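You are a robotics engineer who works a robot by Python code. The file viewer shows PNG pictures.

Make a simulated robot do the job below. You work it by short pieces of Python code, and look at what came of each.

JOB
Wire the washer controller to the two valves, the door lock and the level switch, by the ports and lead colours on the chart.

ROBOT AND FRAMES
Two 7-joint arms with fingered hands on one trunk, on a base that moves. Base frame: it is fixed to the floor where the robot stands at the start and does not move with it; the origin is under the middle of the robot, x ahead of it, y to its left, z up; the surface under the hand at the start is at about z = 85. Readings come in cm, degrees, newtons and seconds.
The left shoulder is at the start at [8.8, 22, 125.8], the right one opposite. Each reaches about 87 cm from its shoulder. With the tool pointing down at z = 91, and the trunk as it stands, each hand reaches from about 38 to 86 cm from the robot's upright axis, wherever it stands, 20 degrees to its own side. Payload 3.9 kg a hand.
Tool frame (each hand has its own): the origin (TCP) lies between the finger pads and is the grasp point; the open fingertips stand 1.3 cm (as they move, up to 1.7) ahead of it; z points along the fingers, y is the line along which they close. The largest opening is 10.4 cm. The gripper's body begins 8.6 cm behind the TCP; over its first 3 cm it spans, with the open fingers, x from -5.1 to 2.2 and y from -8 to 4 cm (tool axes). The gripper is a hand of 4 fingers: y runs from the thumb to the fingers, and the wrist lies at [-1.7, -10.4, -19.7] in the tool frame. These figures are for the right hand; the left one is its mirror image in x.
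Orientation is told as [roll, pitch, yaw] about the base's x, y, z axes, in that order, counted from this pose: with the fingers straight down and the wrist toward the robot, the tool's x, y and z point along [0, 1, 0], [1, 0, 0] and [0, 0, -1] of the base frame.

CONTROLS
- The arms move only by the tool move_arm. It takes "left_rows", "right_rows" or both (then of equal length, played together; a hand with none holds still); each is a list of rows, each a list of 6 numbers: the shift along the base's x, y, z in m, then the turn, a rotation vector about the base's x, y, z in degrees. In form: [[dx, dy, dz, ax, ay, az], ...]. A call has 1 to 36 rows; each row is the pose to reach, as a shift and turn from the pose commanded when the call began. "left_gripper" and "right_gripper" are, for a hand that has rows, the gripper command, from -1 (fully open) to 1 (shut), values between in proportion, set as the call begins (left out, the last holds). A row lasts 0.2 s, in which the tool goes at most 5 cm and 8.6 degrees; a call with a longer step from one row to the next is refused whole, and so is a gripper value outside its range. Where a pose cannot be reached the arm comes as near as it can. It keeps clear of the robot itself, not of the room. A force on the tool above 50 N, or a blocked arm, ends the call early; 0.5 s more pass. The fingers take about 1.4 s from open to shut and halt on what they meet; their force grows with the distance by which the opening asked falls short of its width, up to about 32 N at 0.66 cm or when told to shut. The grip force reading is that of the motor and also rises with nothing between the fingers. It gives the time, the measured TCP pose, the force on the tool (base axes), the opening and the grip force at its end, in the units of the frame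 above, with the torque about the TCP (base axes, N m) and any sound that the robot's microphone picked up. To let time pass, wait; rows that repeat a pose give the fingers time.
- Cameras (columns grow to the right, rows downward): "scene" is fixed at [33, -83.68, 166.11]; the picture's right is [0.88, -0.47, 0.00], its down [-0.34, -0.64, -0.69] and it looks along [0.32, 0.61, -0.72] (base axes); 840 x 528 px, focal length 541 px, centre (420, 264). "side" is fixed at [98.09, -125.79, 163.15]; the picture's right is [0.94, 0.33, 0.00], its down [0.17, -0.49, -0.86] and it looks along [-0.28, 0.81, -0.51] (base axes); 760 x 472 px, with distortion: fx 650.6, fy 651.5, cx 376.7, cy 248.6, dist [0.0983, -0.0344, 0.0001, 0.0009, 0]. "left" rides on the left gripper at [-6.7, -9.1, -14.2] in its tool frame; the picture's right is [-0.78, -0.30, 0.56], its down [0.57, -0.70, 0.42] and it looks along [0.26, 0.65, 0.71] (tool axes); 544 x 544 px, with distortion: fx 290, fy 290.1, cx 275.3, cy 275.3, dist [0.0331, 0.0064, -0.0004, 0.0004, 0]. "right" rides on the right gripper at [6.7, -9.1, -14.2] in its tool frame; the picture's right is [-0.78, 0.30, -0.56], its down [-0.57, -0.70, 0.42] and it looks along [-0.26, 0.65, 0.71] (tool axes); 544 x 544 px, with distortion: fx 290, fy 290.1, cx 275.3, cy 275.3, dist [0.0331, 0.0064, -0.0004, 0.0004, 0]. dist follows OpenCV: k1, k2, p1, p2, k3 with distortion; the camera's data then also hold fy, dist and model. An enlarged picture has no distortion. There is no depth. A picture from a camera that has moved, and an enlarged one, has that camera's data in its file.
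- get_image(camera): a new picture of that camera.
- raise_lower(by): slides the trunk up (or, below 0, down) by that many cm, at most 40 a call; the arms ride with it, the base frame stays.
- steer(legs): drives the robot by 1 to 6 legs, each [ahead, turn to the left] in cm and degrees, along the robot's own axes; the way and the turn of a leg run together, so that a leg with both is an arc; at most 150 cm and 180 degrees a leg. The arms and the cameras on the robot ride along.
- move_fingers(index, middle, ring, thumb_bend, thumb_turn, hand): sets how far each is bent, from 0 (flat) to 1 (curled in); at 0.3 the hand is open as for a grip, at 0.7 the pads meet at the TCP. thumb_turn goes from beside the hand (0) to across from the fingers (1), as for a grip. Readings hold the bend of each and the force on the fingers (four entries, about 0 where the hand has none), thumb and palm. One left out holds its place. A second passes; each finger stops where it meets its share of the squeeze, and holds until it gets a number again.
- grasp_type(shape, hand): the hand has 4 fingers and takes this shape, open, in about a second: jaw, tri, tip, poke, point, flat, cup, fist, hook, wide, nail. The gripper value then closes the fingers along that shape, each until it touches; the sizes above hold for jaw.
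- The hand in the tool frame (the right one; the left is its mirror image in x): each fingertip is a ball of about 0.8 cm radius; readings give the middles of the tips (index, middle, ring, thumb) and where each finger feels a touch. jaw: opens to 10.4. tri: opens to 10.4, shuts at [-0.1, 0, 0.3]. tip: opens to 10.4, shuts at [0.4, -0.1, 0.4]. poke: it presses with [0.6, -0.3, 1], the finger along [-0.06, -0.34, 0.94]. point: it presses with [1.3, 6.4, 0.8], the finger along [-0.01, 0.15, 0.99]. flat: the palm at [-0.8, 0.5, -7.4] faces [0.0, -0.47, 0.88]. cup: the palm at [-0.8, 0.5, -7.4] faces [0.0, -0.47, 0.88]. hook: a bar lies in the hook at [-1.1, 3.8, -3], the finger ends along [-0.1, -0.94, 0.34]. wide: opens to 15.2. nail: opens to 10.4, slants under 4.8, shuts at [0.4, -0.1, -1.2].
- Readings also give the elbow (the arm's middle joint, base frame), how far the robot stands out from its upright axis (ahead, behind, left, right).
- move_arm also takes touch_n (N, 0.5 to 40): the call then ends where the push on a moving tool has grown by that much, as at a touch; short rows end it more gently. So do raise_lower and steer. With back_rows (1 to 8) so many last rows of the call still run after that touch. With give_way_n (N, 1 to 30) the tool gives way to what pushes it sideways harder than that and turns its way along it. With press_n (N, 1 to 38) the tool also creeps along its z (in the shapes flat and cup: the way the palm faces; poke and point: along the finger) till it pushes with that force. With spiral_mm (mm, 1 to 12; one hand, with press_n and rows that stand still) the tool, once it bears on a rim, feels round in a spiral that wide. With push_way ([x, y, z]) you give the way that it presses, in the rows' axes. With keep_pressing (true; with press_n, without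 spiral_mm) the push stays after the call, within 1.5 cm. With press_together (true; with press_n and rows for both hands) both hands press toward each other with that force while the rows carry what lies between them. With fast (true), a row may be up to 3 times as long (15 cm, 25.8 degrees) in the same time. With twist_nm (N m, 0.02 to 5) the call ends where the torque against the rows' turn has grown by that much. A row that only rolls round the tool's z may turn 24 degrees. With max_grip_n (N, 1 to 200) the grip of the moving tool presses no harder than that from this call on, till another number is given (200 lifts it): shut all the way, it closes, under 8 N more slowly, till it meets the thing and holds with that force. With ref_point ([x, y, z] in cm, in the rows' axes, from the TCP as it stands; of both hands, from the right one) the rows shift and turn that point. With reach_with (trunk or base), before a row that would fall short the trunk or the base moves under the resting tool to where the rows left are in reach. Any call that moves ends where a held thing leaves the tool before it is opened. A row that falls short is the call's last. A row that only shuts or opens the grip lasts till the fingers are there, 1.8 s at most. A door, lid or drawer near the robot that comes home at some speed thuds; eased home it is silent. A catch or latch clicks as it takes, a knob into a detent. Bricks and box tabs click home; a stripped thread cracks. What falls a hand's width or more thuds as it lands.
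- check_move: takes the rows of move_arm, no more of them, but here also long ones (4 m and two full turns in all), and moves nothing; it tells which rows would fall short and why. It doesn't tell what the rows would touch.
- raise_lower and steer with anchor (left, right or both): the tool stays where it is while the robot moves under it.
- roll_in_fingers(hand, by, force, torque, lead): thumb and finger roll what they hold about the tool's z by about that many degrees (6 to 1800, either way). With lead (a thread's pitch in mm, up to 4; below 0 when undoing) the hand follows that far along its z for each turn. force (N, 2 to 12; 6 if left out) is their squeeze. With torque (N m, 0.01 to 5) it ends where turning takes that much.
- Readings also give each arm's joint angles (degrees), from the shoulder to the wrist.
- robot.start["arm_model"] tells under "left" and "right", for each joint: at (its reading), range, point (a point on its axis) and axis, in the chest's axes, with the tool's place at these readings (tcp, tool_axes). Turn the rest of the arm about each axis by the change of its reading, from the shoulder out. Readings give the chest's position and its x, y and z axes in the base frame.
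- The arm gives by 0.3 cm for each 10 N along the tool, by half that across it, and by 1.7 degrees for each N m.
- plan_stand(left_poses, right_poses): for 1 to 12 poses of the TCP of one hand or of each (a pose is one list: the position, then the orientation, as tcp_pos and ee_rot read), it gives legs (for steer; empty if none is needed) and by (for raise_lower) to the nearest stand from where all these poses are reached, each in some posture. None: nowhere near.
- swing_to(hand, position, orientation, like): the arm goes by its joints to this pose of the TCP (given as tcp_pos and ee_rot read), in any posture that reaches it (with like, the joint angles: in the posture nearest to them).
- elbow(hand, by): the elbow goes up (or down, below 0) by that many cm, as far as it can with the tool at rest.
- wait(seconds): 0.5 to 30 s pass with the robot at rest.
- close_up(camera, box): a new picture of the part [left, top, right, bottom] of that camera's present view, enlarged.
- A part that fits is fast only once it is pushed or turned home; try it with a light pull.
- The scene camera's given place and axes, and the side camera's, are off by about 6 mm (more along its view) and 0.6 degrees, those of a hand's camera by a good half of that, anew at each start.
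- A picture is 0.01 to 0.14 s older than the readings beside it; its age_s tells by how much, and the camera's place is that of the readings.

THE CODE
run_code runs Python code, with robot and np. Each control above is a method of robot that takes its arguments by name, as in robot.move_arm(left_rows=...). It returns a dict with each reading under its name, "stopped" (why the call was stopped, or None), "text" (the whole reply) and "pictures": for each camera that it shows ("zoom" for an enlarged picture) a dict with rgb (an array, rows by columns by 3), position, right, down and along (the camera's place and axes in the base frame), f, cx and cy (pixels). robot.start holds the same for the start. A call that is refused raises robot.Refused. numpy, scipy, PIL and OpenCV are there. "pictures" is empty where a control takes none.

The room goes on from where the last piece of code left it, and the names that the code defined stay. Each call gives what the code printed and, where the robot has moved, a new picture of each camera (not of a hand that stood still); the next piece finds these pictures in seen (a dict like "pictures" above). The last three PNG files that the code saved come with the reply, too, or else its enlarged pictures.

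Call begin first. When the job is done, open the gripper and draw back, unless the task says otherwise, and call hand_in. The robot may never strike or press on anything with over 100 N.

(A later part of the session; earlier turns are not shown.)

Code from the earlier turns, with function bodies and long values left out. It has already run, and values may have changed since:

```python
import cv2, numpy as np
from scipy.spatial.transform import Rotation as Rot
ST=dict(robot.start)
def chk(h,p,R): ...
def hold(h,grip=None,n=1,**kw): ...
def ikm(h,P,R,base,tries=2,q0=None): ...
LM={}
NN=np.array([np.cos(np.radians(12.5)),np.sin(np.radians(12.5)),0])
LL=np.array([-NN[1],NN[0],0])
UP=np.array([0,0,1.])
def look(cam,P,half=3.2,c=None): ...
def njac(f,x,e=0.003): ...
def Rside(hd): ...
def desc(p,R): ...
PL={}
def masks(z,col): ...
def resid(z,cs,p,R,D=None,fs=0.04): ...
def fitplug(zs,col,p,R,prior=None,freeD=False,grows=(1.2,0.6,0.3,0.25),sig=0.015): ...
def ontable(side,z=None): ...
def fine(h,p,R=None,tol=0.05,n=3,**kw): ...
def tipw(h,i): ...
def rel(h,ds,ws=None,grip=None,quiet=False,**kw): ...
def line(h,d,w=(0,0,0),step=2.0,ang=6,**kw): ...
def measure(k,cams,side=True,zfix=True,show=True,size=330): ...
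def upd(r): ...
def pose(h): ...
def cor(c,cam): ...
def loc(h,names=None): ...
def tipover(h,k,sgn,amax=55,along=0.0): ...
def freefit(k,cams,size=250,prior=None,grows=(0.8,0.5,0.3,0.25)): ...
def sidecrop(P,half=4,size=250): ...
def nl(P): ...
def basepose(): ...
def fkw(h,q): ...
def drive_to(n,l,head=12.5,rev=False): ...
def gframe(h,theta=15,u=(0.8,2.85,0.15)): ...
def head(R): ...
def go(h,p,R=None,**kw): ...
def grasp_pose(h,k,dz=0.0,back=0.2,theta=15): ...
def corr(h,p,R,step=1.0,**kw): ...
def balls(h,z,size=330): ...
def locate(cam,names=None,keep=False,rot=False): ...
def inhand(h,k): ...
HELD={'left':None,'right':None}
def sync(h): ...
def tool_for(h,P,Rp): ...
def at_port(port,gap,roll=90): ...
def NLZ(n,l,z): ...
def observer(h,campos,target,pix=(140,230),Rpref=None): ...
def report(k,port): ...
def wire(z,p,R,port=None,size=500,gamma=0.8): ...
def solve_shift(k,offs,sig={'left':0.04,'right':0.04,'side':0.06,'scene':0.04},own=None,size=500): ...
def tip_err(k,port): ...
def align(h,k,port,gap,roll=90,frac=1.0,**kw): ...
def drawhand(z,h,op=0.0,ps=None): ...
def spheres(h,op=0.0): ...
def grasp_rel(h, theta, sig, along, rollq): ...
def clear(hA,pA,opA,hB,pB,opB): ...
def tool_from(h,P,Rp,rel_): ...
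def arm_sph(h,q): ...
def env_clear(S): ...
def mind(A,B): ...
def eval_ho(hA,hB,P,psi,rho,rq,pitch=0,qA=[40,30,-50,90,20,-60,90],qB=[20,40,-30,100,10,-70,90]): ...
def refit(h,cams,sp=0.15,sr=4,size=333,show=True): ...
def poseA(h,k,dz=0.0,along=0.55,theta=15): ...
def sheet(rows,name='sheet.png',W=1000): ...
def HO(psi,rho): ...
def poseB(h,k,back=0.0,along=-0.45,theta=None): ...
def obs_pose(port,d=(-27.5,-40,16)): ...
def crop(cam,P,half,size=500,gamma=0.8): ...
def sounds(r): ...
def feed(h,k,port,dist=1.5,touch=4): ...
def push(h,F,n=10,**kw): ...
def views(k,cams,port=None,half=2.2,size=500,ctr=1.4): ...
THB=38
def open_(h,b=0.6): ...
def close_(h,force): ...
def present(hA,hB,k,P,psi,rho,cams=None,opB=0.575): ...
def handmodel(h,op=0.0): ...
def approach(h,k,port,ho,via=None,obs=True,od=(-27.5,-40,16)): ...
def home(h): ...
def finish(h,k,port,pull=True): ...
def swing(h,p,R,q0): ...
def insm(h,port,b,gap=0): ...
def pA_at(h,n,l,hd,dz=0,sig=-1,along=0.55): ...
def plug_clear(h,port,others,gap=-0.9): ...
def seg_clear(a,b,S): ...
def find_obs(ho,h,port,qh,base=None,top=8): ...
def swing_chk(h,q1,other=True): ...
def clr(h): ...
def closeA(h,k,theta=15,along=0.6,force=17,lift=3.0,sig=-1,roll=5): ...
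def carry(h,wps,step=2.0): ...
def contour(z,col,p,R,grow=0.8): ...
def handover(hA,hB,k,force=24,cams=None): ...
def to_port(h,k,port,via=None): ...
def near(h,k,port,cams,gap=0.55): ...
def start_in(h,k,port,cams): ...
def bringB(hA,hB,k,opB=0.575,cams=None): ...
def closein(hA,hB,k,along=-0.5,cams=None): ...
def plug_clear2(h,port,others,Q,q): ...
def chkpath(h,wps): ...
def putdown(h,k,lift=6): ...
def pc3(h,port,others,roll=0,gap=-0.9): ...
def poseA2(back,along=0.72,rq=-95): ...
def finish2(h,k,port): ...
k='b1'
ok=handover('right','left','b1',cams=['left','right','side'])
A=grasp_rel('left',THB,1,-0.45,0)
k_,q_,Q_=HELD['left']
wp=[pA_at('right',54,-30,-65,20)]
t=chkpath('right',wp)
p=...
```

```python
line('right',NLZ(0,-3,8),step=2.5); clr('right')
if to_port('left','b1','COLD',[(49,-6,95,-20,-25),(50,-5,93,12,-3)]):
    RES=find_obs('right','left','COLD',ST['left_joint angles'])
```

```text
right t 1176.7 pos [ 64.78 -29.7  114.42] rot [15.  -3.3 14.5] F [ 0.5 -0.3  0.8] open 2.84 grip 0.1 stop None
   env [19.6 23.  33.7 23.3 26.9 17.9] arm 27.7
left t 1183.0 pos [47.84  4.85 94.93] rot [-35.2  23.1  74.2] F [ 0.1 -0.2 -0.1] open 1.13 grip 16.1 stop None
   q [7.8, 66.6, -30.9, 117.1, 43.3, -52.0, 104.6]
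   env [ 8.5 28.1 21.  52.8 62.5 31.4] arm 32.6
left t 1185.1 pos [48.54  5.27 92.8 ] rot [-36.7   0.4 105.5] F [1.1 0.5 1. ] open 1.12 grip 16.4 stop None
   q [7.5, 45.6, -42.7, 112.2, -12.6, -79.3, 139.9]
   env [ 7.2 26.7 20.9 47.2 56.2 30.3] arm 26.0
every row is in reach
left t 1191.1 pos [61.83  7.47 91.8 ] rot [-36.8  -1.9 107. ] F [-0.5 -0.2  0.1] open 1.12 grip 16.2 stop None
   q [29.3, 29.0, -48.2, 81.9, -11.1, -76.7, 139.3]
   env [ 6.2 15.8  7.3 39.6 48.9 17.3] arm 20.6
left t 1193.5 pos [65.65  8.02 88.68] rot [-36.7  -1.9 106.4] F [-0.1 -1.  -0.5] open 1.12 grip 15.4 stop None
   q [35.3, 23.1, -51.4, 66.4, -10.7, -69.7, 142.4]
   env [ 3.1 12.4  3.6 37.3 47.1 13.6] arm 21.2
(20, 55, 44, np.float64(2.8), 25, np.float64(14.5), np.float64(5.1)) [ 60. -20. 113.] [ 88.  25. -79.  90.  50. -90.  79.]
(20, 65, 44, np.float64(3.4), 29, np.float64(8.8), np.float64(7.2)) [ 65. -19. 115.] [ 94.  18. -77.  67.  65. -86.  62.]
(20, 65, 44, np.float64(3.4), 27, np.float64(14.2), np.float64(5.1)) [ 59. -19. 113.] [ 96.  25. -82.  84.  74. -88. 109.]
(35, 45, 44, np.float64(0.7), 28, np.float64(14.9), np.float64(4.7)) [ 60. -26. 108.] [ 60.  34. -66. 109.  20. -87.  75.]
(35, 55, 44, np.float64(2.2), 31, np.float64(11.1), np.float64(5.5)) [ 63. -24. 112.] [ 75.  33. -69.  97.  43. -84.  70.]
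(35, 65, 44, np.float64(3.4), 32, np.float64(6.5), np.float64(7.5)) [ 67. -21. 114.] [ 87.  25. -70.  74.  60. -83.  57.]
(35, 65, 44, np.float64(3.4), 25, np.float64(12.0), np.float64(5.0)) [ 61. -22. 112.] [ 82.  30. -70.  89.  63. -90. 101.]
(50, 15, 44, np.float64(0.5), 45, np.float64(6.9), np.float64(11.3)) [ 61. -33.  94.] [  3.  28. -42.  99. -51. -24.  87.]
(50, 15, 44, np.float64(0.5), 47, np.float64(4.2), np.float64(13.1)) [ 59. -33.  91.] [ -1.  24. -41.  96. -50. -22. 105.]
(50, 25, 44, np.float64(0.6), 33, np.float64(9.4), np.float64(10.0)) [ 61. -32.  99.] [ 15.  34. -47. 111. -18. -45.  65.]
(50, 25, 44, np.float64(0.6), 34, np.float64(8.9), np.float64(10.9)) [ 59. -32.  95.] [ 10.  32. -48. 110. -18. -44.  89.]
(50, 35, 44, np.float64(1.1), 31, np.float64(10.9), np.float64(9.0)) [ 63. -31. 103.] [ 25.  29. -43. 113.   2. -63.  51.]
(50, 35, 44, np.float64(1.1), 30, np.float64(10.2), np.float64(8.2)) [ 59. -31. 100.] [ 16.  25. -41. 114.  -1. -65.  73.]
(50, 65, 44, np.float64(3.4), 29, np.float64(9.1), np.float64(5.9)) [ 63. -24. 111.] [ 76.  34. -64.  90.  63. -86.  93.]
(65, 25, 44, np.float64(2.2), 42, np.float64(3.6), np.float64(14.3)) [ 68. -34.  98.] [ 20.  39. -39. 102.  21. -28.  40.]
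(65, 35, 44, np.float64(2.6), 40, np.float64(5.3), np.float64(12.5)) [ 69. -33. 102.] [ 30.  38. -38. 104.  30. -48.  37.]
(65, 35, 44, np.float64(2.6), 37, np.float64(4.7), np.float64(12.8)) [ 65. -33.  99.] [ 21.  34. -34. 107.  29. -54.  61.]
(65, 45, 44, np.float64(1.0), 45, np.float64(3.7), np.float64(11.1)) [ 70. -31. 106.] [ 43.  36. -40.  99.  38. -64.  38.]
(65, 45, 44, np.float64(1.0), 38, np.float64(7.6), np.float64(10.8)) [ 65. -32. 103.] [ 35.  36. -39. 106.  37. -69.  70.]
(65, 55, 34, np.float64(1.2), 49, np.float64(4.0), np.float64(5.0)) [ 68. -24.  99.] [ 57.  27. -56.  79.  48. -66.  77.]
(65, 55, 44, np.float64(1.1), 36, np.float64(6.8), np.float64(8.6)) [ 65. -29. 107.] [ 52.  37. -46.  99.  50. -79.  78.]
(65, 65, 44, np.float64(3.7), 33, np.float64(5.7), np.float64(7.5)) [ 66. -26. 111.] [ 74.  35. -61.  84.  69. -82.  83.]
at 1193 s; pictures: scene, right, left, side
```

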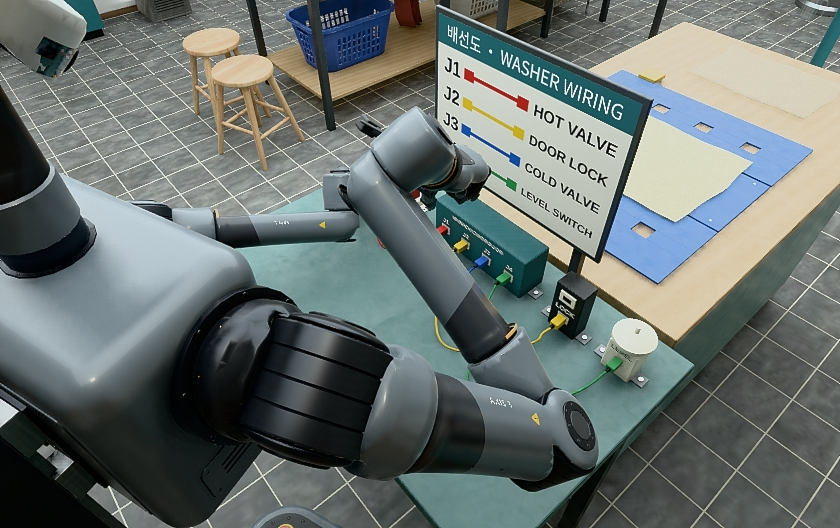

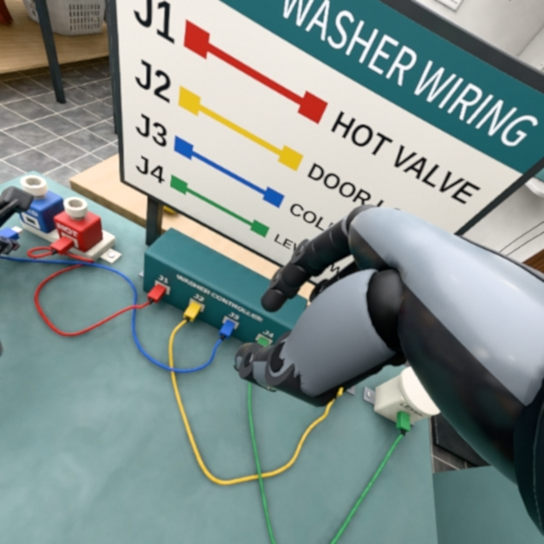

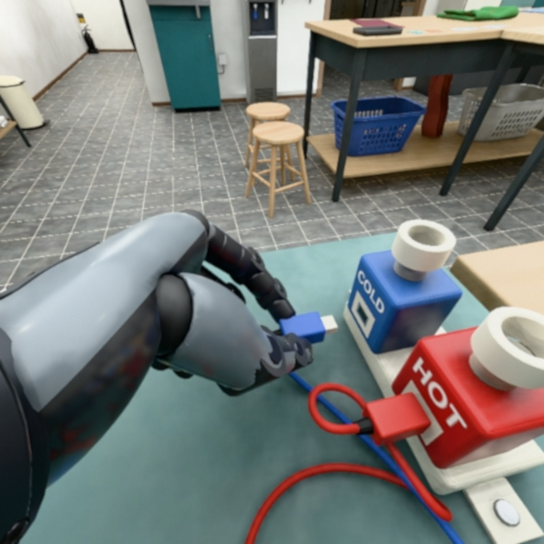

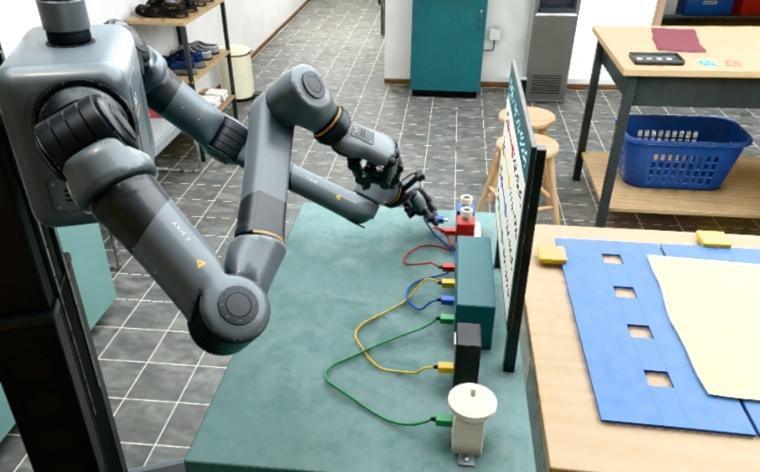

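```python
o=RES[5]; pO,RO,qO=o[7:]; print(o[:7]); t=chk('right',pO,RO); print(t[:t.find('\n')][:200])
if t.startswith('every'):
    go('right',pO+UP*1,RO,step=2,touch_n=4); clr('right')
    loc('right'); loc('left')
    NONOSE=set()
    refit('left',['left','right','side'],size=333,show=False,sr=2,sp=0.3); report('b1','COLD')
    sheet([views('b1',['left','right','side'],'COLD',size=500,half=2.6,ctr=2.0)])
```

```text
(35, 65, 44, np.float64(3.4), 32, np.float64(6.5), np.float64(7.5))
every row is in reach
right t 1203.6 pos [ 69.74  -6.12 115.06] rot [-8.   8.4 40.5] F [ 0.  -0.6  0. ] open 2.84 grip 0.0 stop None
   q [74.4, 13.7, -48.0, 70.5, 38.2, -94.6, 46.8]
   env [28.7 19.8 18.5 30.2 31.8  6.4] arm 8.3
right ['yR', 'bR', 'gL'] offset [ 0.24 -0.02 -0.07] res 0.03
left ['COLD'] offset [ 0.1  -0.    0.03] res 0.0
b1 pos [67.07  8.65 88.87] head 13.7 pitch 1.3 roll -1.0 [-0.04  0.02  0.02  0.09 -0.03  0.07 -0.09 -0.06 -0.04]
in hand [-1.24  0.23  0.73]
tip rel port n,l,z [-1.94 -0.11 -0.21] yaw err 1.1 pitch 1.3 roll -1.0
at 1204 s; pictures: scene, right, side, sheet.png
```

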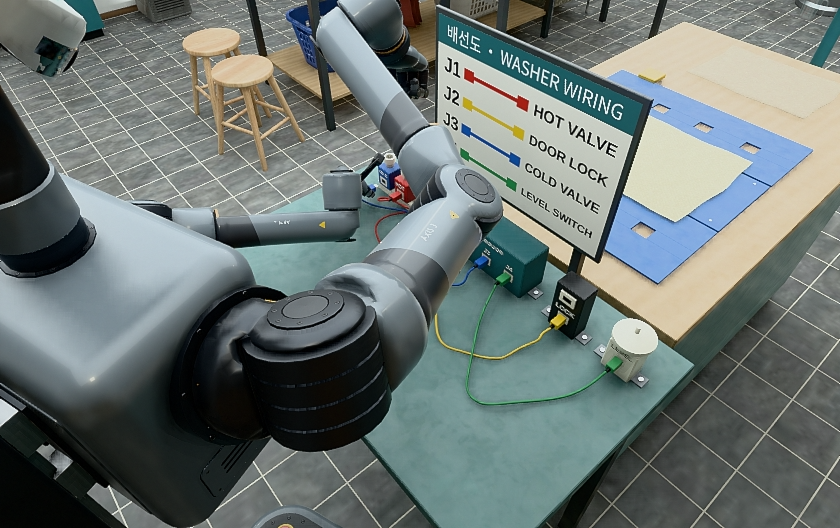

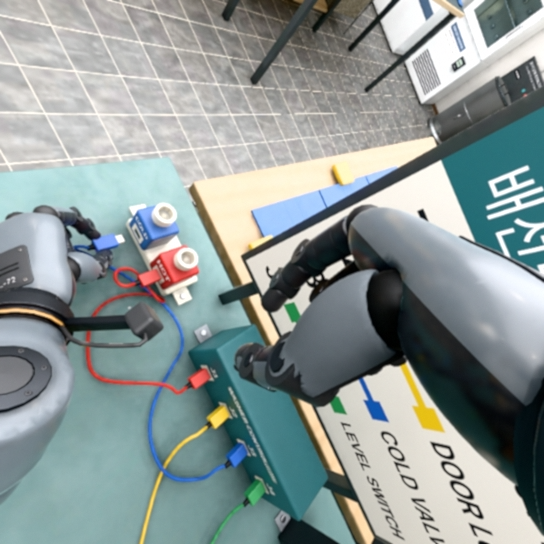

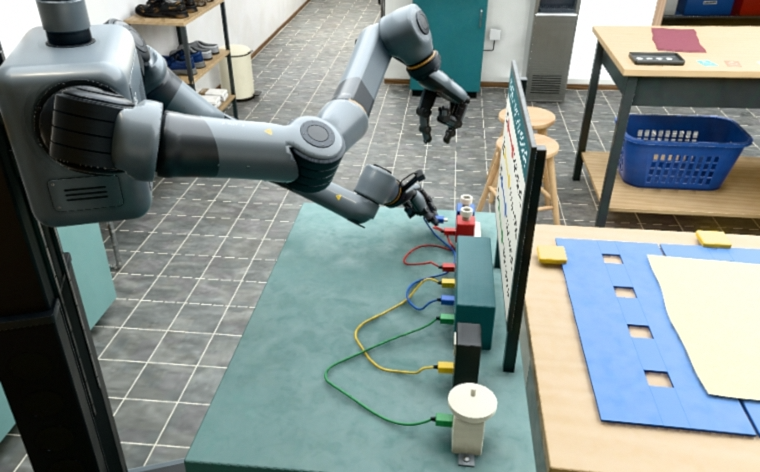

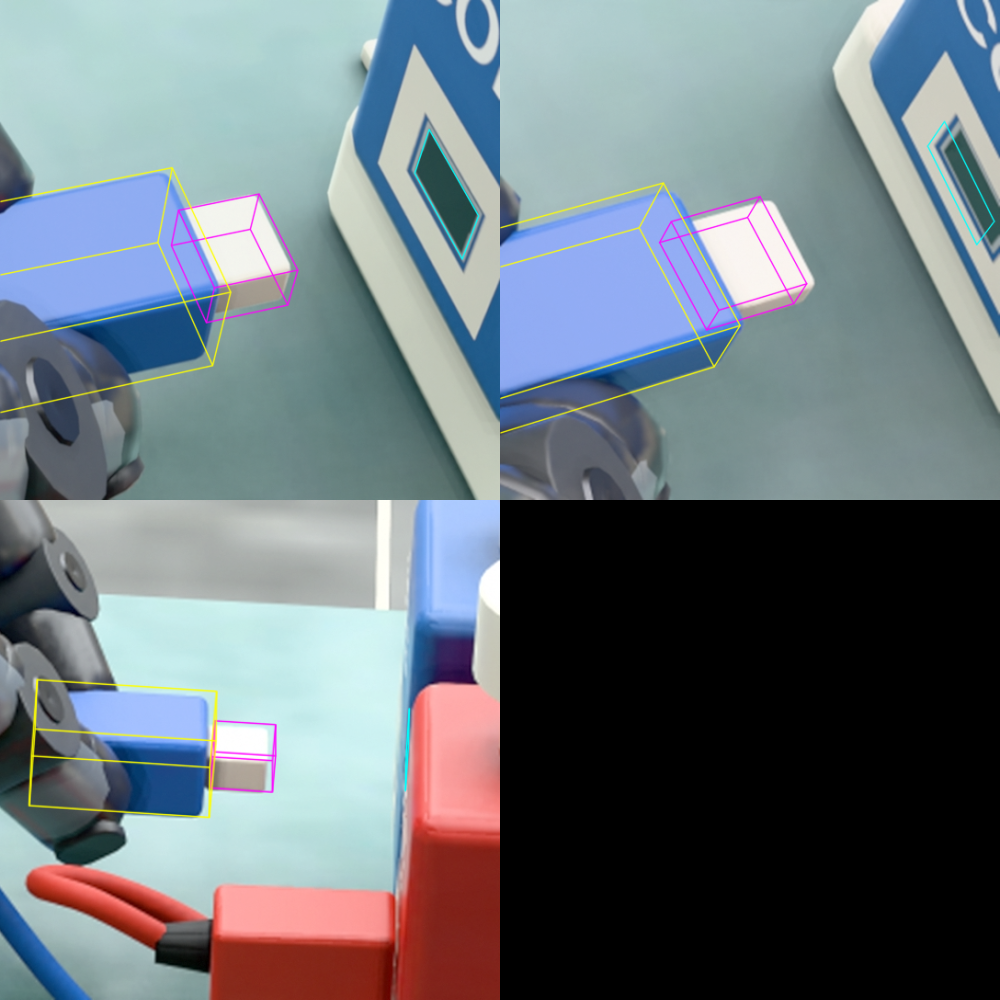

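```python
CL=['left','right','side']
near('left','b1','COLD',CL,gap=0.6); print(ST['left_joint angles'],ST['left_touch'])
```

```text
left t 1204.6 pos [66.87  8.65 88.86] rot [-37.8  -3.1 105.3] F [-0.2  0.4  0.3] open 1.12 grip 16.2 stop None
left ['COLD'] offset [ 0.05 -0.08 -0.04] res 0.0
right ['yR', 'bR', 'gL'] offset [ 0.25 -0.03 -0.02] res 0.03
[36.9, 22.3, -52.1, 63.1, -11.8, -67.1, 143.1] [[-0.9, 0.89, 0.23], None, None, [-0.76, -0.67, 0.4]]
at 1205 s; pictures: scene, left, side, sheet.png
```

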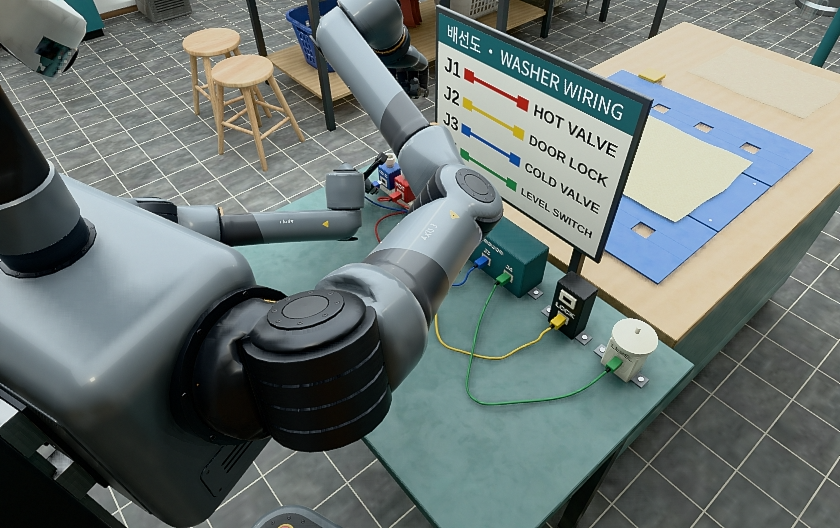

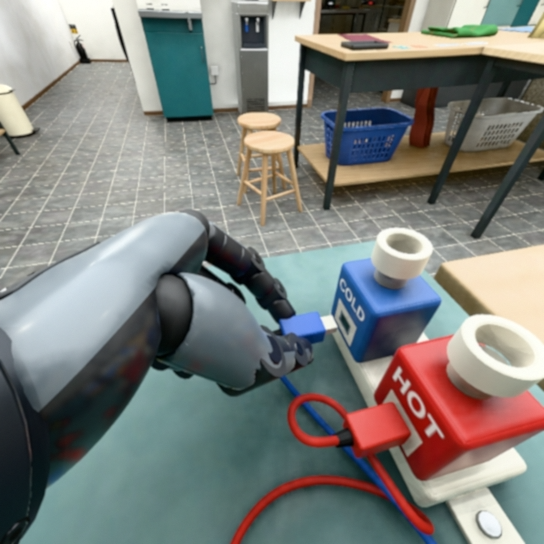

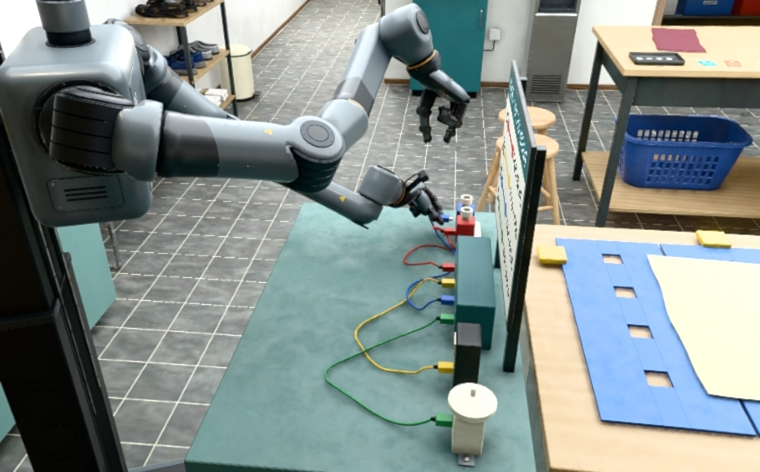

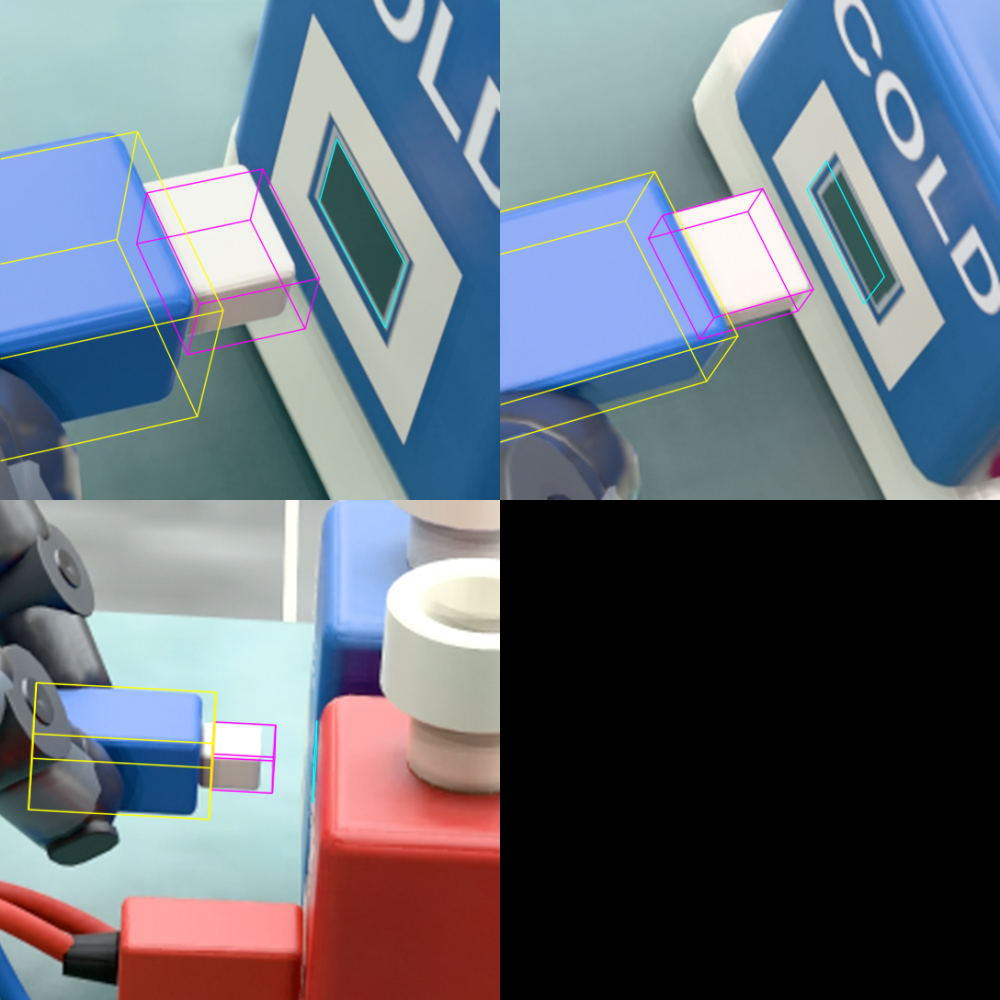

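```python
solve_shift('b1',{'left':(-20,-9),'right':(-13,-8),'side':(-13,-1)})
def feed(h,k,port,dist=1.7,touch=4):
    e=tip_err(k,port); d=-(e-NN*(e@NN)); line(h,d,quiet=True); p0=pose(h)[0]
    r=line(h,NN*dist,step=0.06,touch_n=touch); mv=pose(h)[0]-p0; print('moved',nl(mv),'gap was',round(-e@NN,2),ST[h+'_finger forces'],sounds(r))
    return r
start_in('left','b1','COLD',CL); print(ST['left_joint angles'],ST['left_touch'])
```

```text
shift n,l,z [-0.11  0.09  0.01] res [ 0.11  0.24 -0.83  0.41  1.35 -0.69]
left t 1209.7 pos [67.69  8.81 88.94] rot [-37.8  -3.1 105.3] F [-1.6  0.7 -0.4] open 1.12 grip 16.5 stop stopped in row 21 (left hand): the force on the tool changed by as much as was asked; the commanded pose now lies on the row's line, as far along as the tool got
moved [0.96 0.11 0.15] gap was 0.71 [16.3, 0.0, 0.0, 0.0, 16.4, 0.0] []
push 8 moved [ 0.11 -0.02 -0.08] F [-6.26 -0.09  0.5 ] [17.1, 0.0, 0.1, 0.0, 17.4, 0.0] None []
left no landmarks
right ['yR', 'bR', 'gL'] offset [-0.03  0.01 -0.07] res 0.03
[38.9, 20.3, -52.2, 58.8, -11.5, -65.7, 143.1] [[-0.8, 0.9, 0.22], None, None, [-0.58, -0.76, 0.4]]
at 1212 s; pictures: scene, left, side, sheet.png
```

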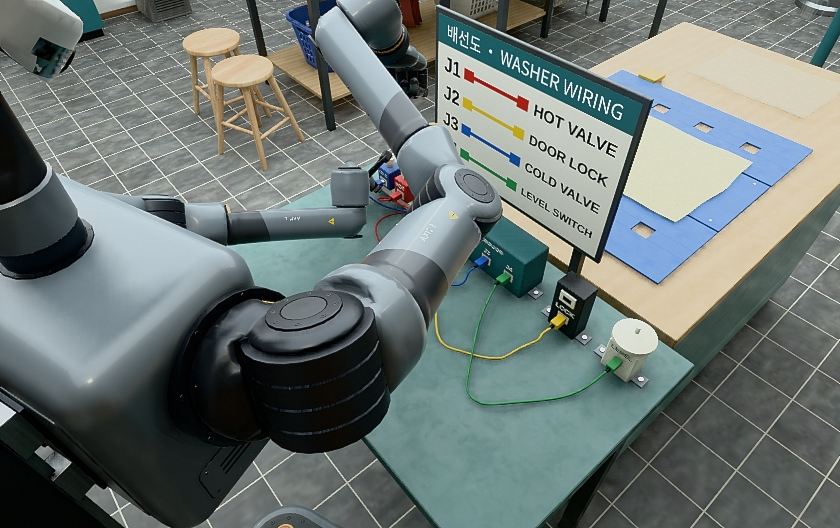

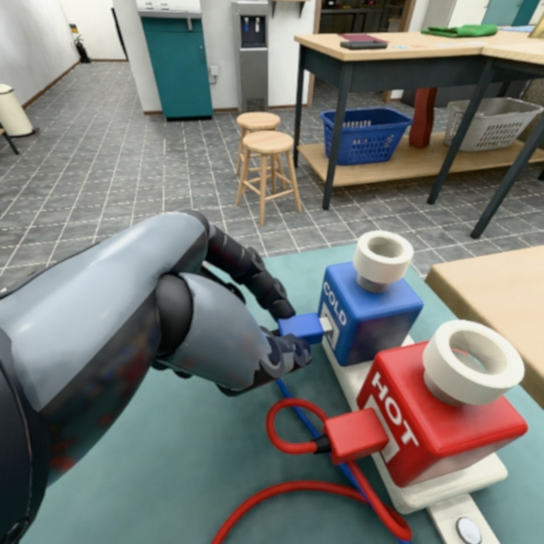

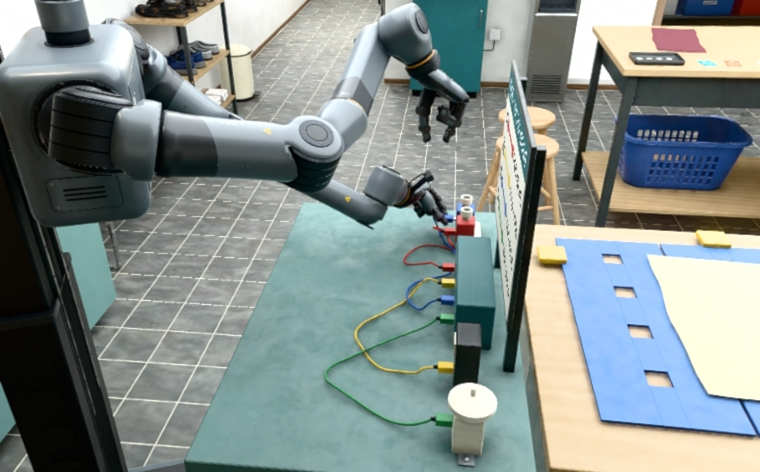

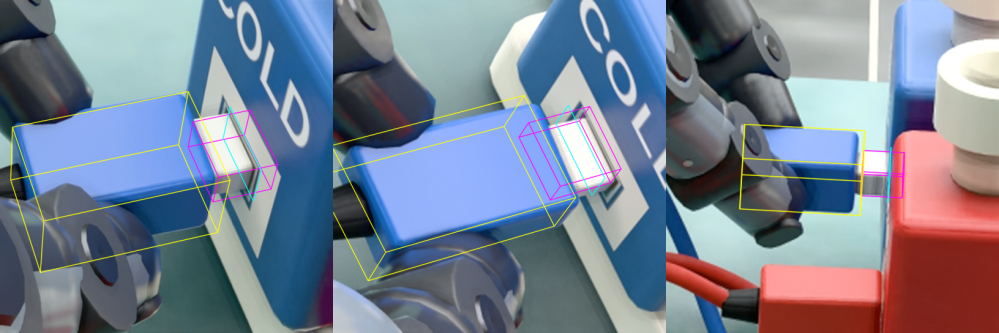

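```python
ok=home('left'); print(ok, ST['left_touch'],ST['left_joint angles'])
PL['b1']=at_port('COLD',-0.9,0); loc('right')
sheet([views('b1',CL,'COLD',size=333,half=2.4,ctr=0.5)])
```

```text
push 12 moved [0.16 0.23 0.09] F [-10.69  -0.07   1.2 ] [17.4, 0.1, 0.1, 0.1, 18.7, 0.0] None []
push 16 moved [ 0.25 -0.08 -0.04] F [-14.66   0.11   1.69] [18.2, 0.0, 0.0, 0.0, 19.6, 0.0] None []
push 19 moved [ 0.09  0.04 -0.01] F [-18.01  -0.51   1.75] [18.1, 0.0, 0.0, 0.1, 20.9, 0.0] None []
False [[-0.66, 0.97, 0.2], None, None, [-0.44, -0.59, 0.46]] [40.3, 19.0, -52.2, 55.9, -11.1, -64.9, 143.1]
right ['yR', 'bR', 'gL'] offset [ 0.12 -0.04  0.05] res 0.02
at 1220 s; pictures: scene, left, side, sheet.png
```

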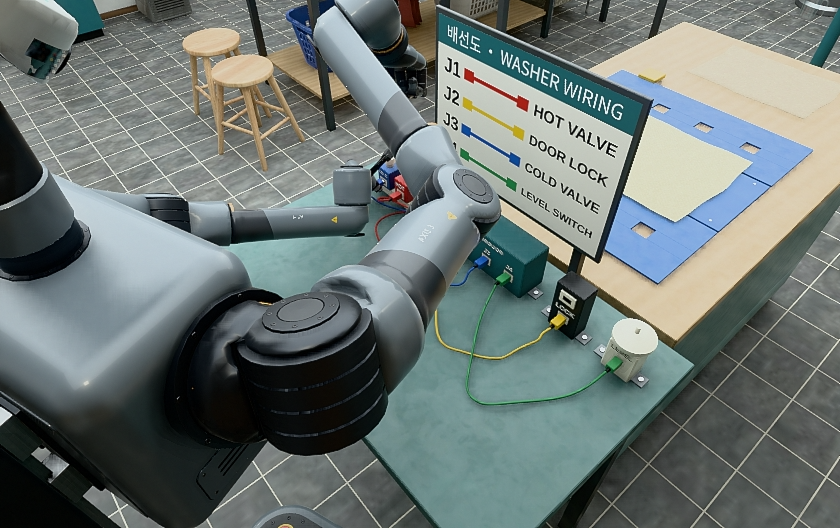

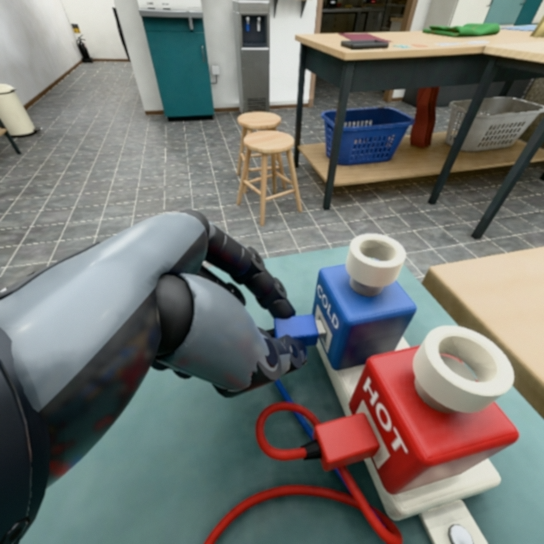

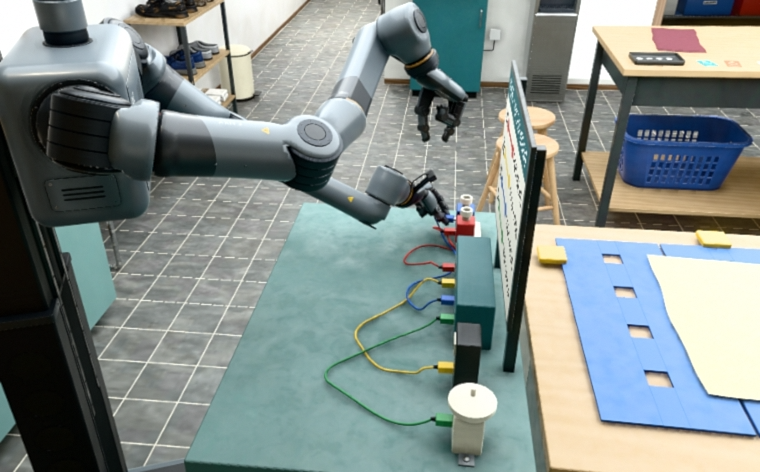

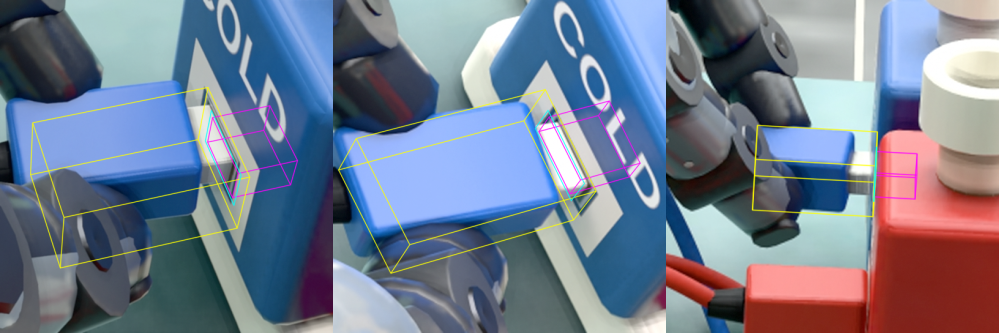

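```python
push('left',5)
line('left',-LL*0.17,step=0.06); r=hold('left',n=3); print(nl(np.array(ST['left_ft_force'])))
PL['b1']=at_port('COLD',-0.45,0); loc('right')
sheet([views('b1',CL,'COLD',size=500,half=2.2,ctr=0.5)])
```

```text
push 5 moved [-0.06 -0.26  0.01] F [-7.86  0.73  0.97] [17.7, 0.1, 0.1, 0.0, 17.6, 0.1] None []
left t 1223.0 pos [68.29  8.69 88.87] rot [-38.   -3.2 105.6] F [-6.4  0.6  0.5] open 1.12 grip 17.3 stop None
[-4.89  1.49  0.  ]
right ['yR', 'bR', 'gL'] offset [ 0.18 -0.05 -0.02] res 0.03
at 1224 s; pictures: scene, side, sheet.png
```

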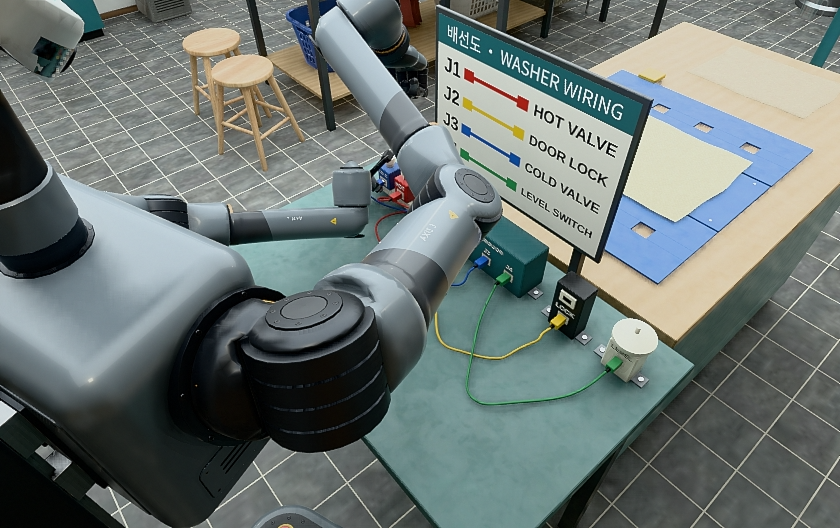

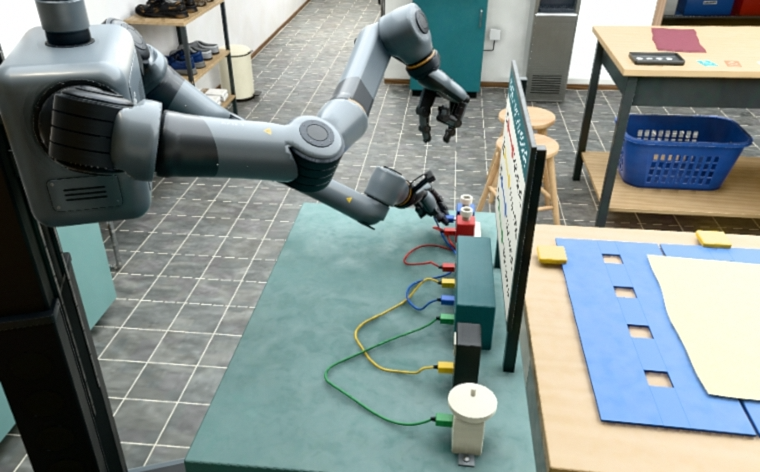

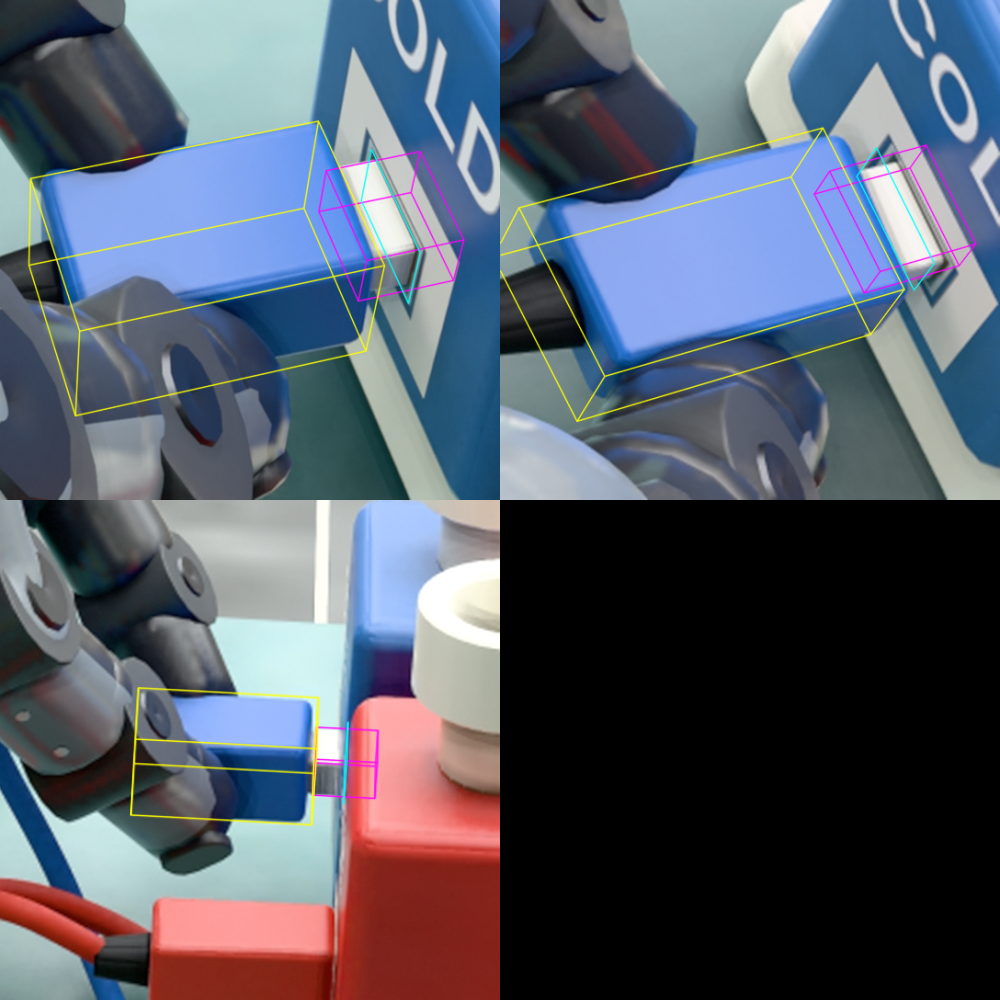

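```python
line('left',-LL*0.06,step=0.06,quiet=True)
ok=False
for F in(14,17):
    r=push('left',F,n=12)
    if any('snap' in s for s in sounds(r)): ok=True; push('left',14,n=4); break
print(ok); PL['b1']=at_port('COLD',-0.9,0); loc('right')
sheet([views('b1',CL,'COLD',size=333,half=2.4,ctr=0.5)])
```

```text
push 14 moved [0.15 0.23 0.09] F [-12.07   1.8    1.23] [19.0, 0.0, 0.0, 0.0, 17.8, 0.1] None []
push 17 moved [ 0.35 -0.15  0.02] F [-15.11   1.12   1.87] [18.5, 0.0, 0.1, 0.1, 18.5, 0.0] None ['heard: snap']
push 14 moved [-0.   -0.01 -0.01] F [-14.49   0.28   2.26] [18.6, 0.0, 0.0, 0.0, 18.4, 0.0] None []
True
right ['yR', 'bR', 'gL'] offset [ 0.05 -0.11  0.06] res 0.02
at 1230 s; pictures: scene, left, side, sheet.png
```

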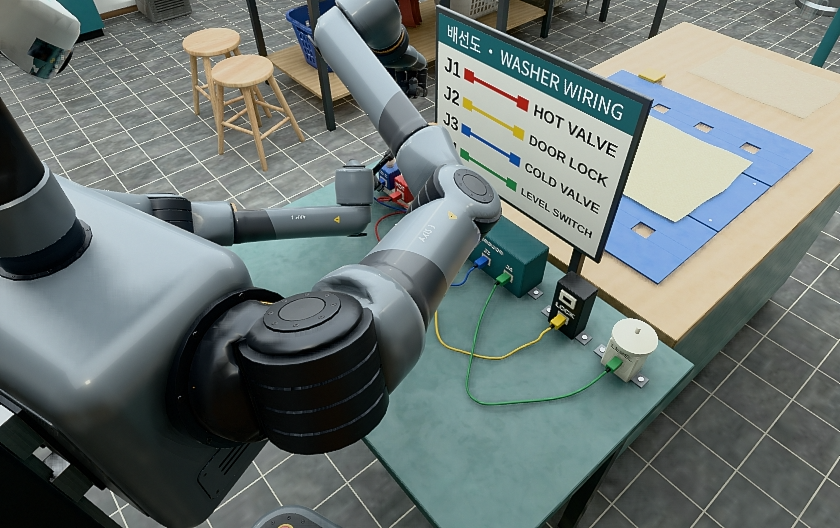

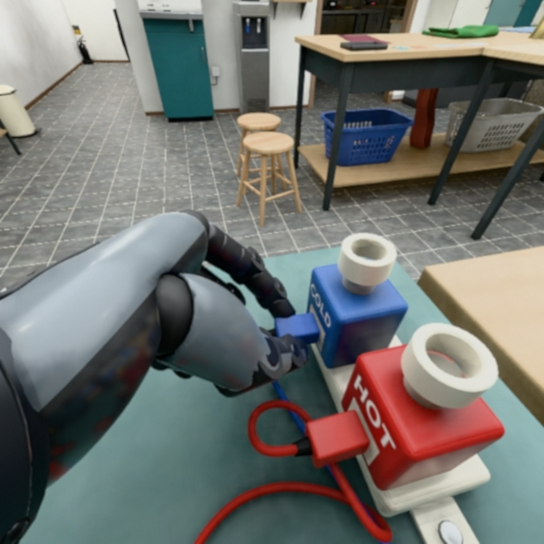

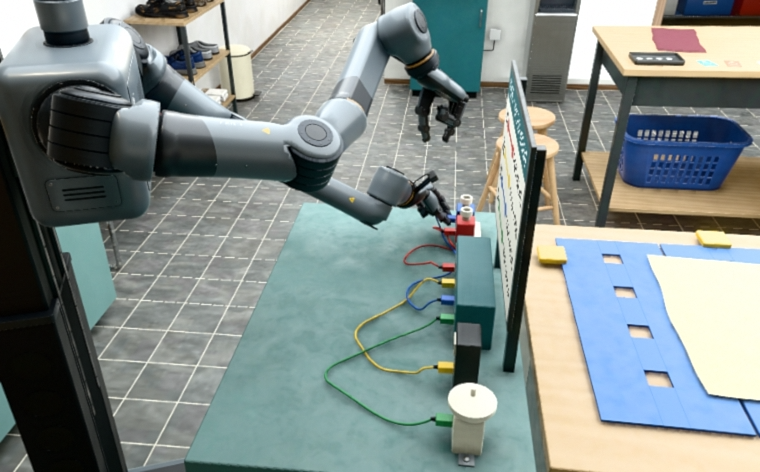

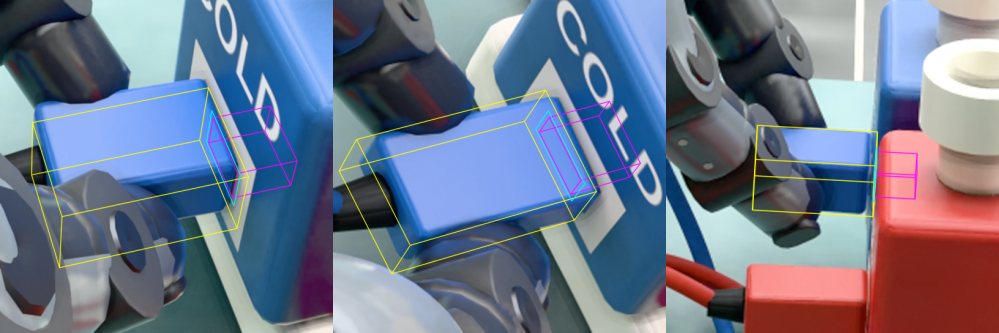

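```python
go('right',pO+NLZ(-7,-14,3),RO,step=2.5); clr('right')
finish2('left','b1','COLD'); clr('left'); loc('left'); loc('right')
sheet([[crop(c,LM['COLD']-LL*3-NN*1,5,500) for c in('left','right','side','scene') if look(c,LM['COLD']-LL*3-NN*1,5) is not None]])
```

```text
right t 1232.8 pos [ 66.05 -21.27 117.12] rot [-8.4  8.7 40.4] F [-0.2 -0.2 -0.1] open 2.84 grip 0.0 stop None
   q [59.0, 36.2, -42.3, 113.2, 45.2, -109.1, 55.0]
   env [30.3 23.5 28.3 27.2 26.4 13.2] arm 15.8
pull moved [-0.22 -0.02 -0.08] F [3.43 0.67 0.9 ] []
F [-2.95  0.55  0.4 ] []
2.88 None []
left t 1238.4 pos [67.68  8.41 91.27] rot [-37.9  -3.1 105.2] F [-0.6 -0.6  0. ] open 2.83 grip 0.1 stop None
[]
left t 1241.8 pos [64.01  7.66 97.25] rot [-38.   -3.1  85.3] F [ 0.   0.2 -0.5] open 2.83 grip 0.2 stop None
[]
   env [11.6 16.3  5.4 43.2 53.  16.3] arm 15.3
left no landmarks
right ['rL', 'yL', 'bL', 'gL'] offset [-0.03  0.08 -0.05] res 0.01
at 1242 s; pictures: scene, right, left, side, sheet.png
```

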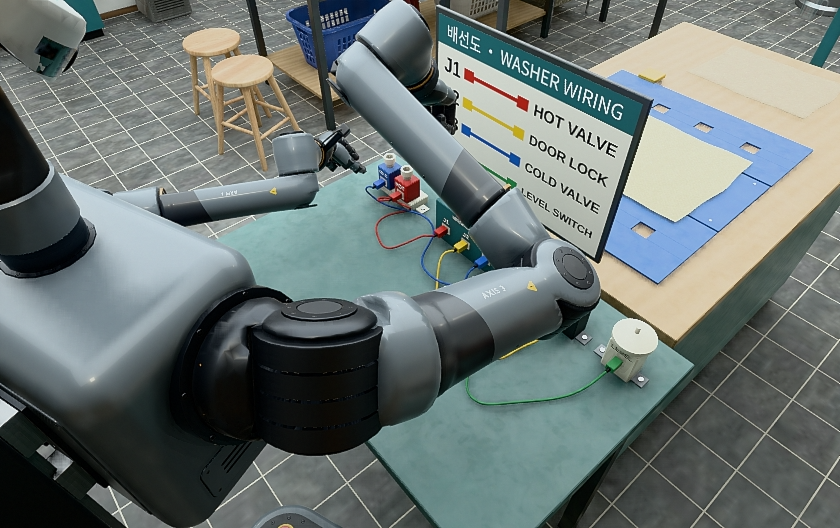

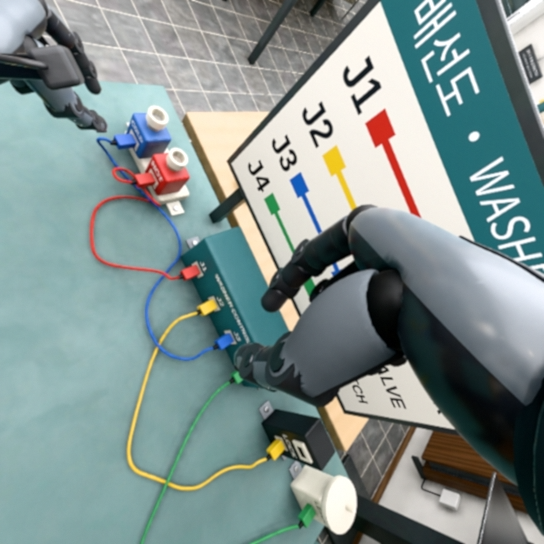

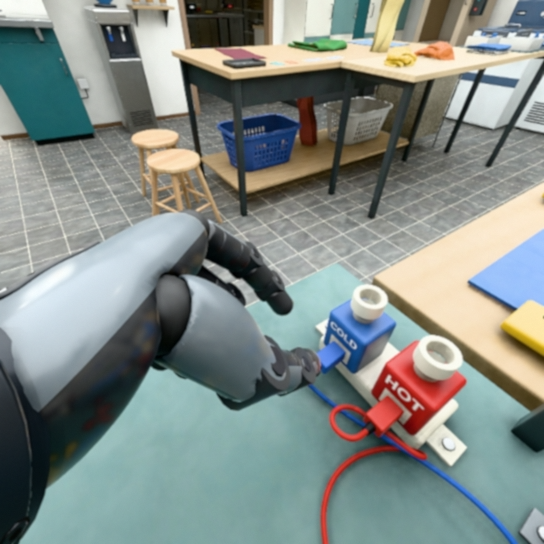

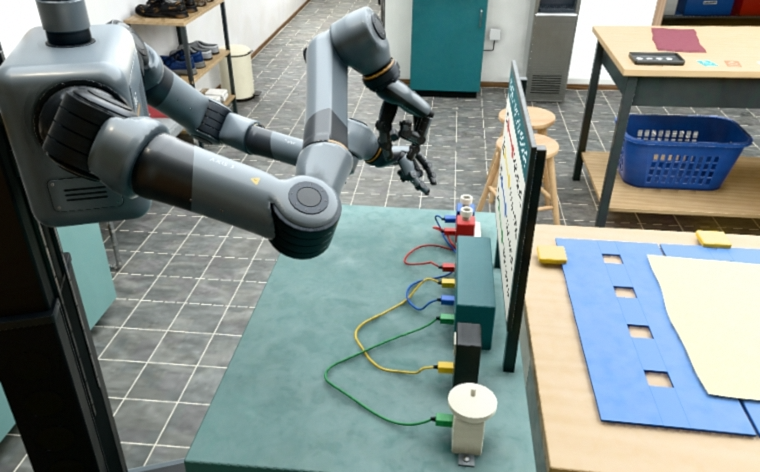

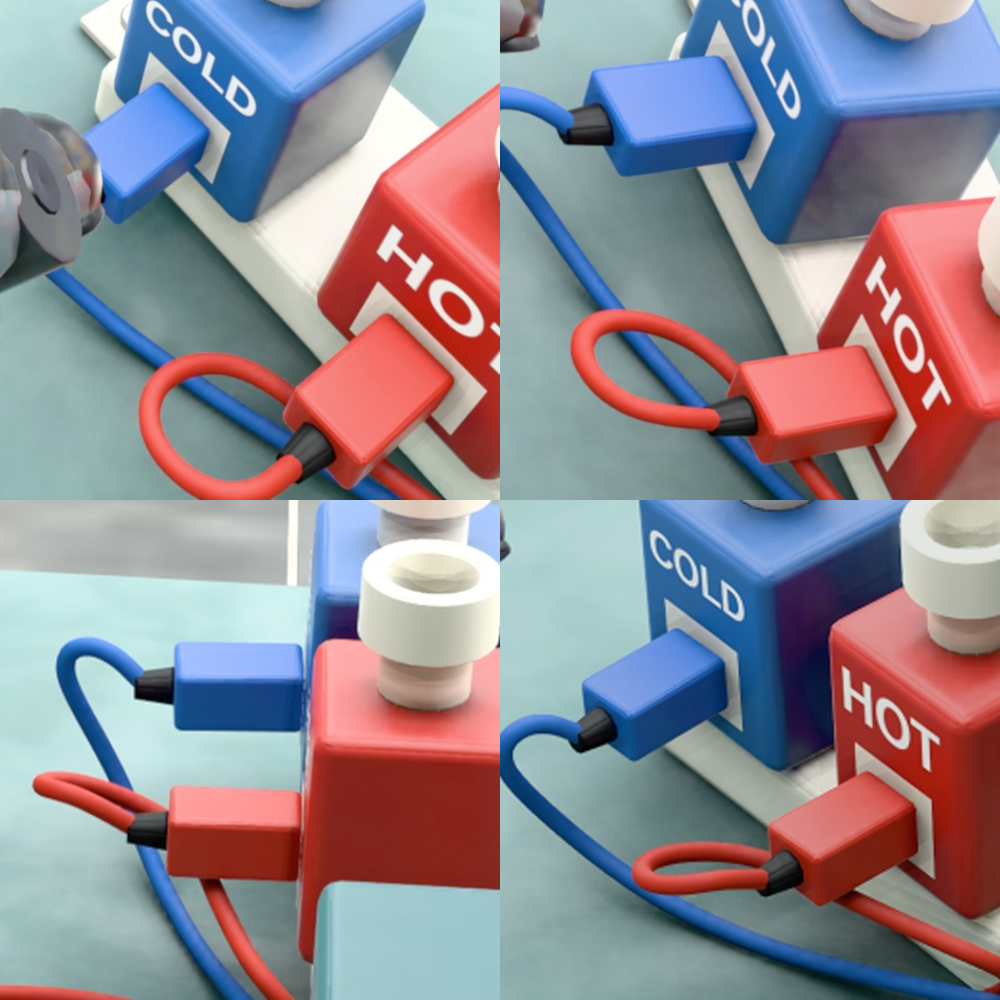

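```python
print(pose('left')); print(pose('right'))
print(NN, LL)
```

```text
(array([64.01,  7.66, 97.25]), array([[-0.78,  0.08,  0.62],
       [ 0.1 ,  1.  , -0.01],
       [-0.61,  0.05, -0.79]]))
(array([ 66.26, -21.11, 116.91]), array([[-0.66,  0.75, -0.02],
       [ 0.74,  0.64, -0.21],
       [-0.14, -0.15, -0.98]]))
[0.98 0.22 0.  ] [-0.22  0.98  0.  ]
at 1242 s; pictures: none, as the robot has not moved
```

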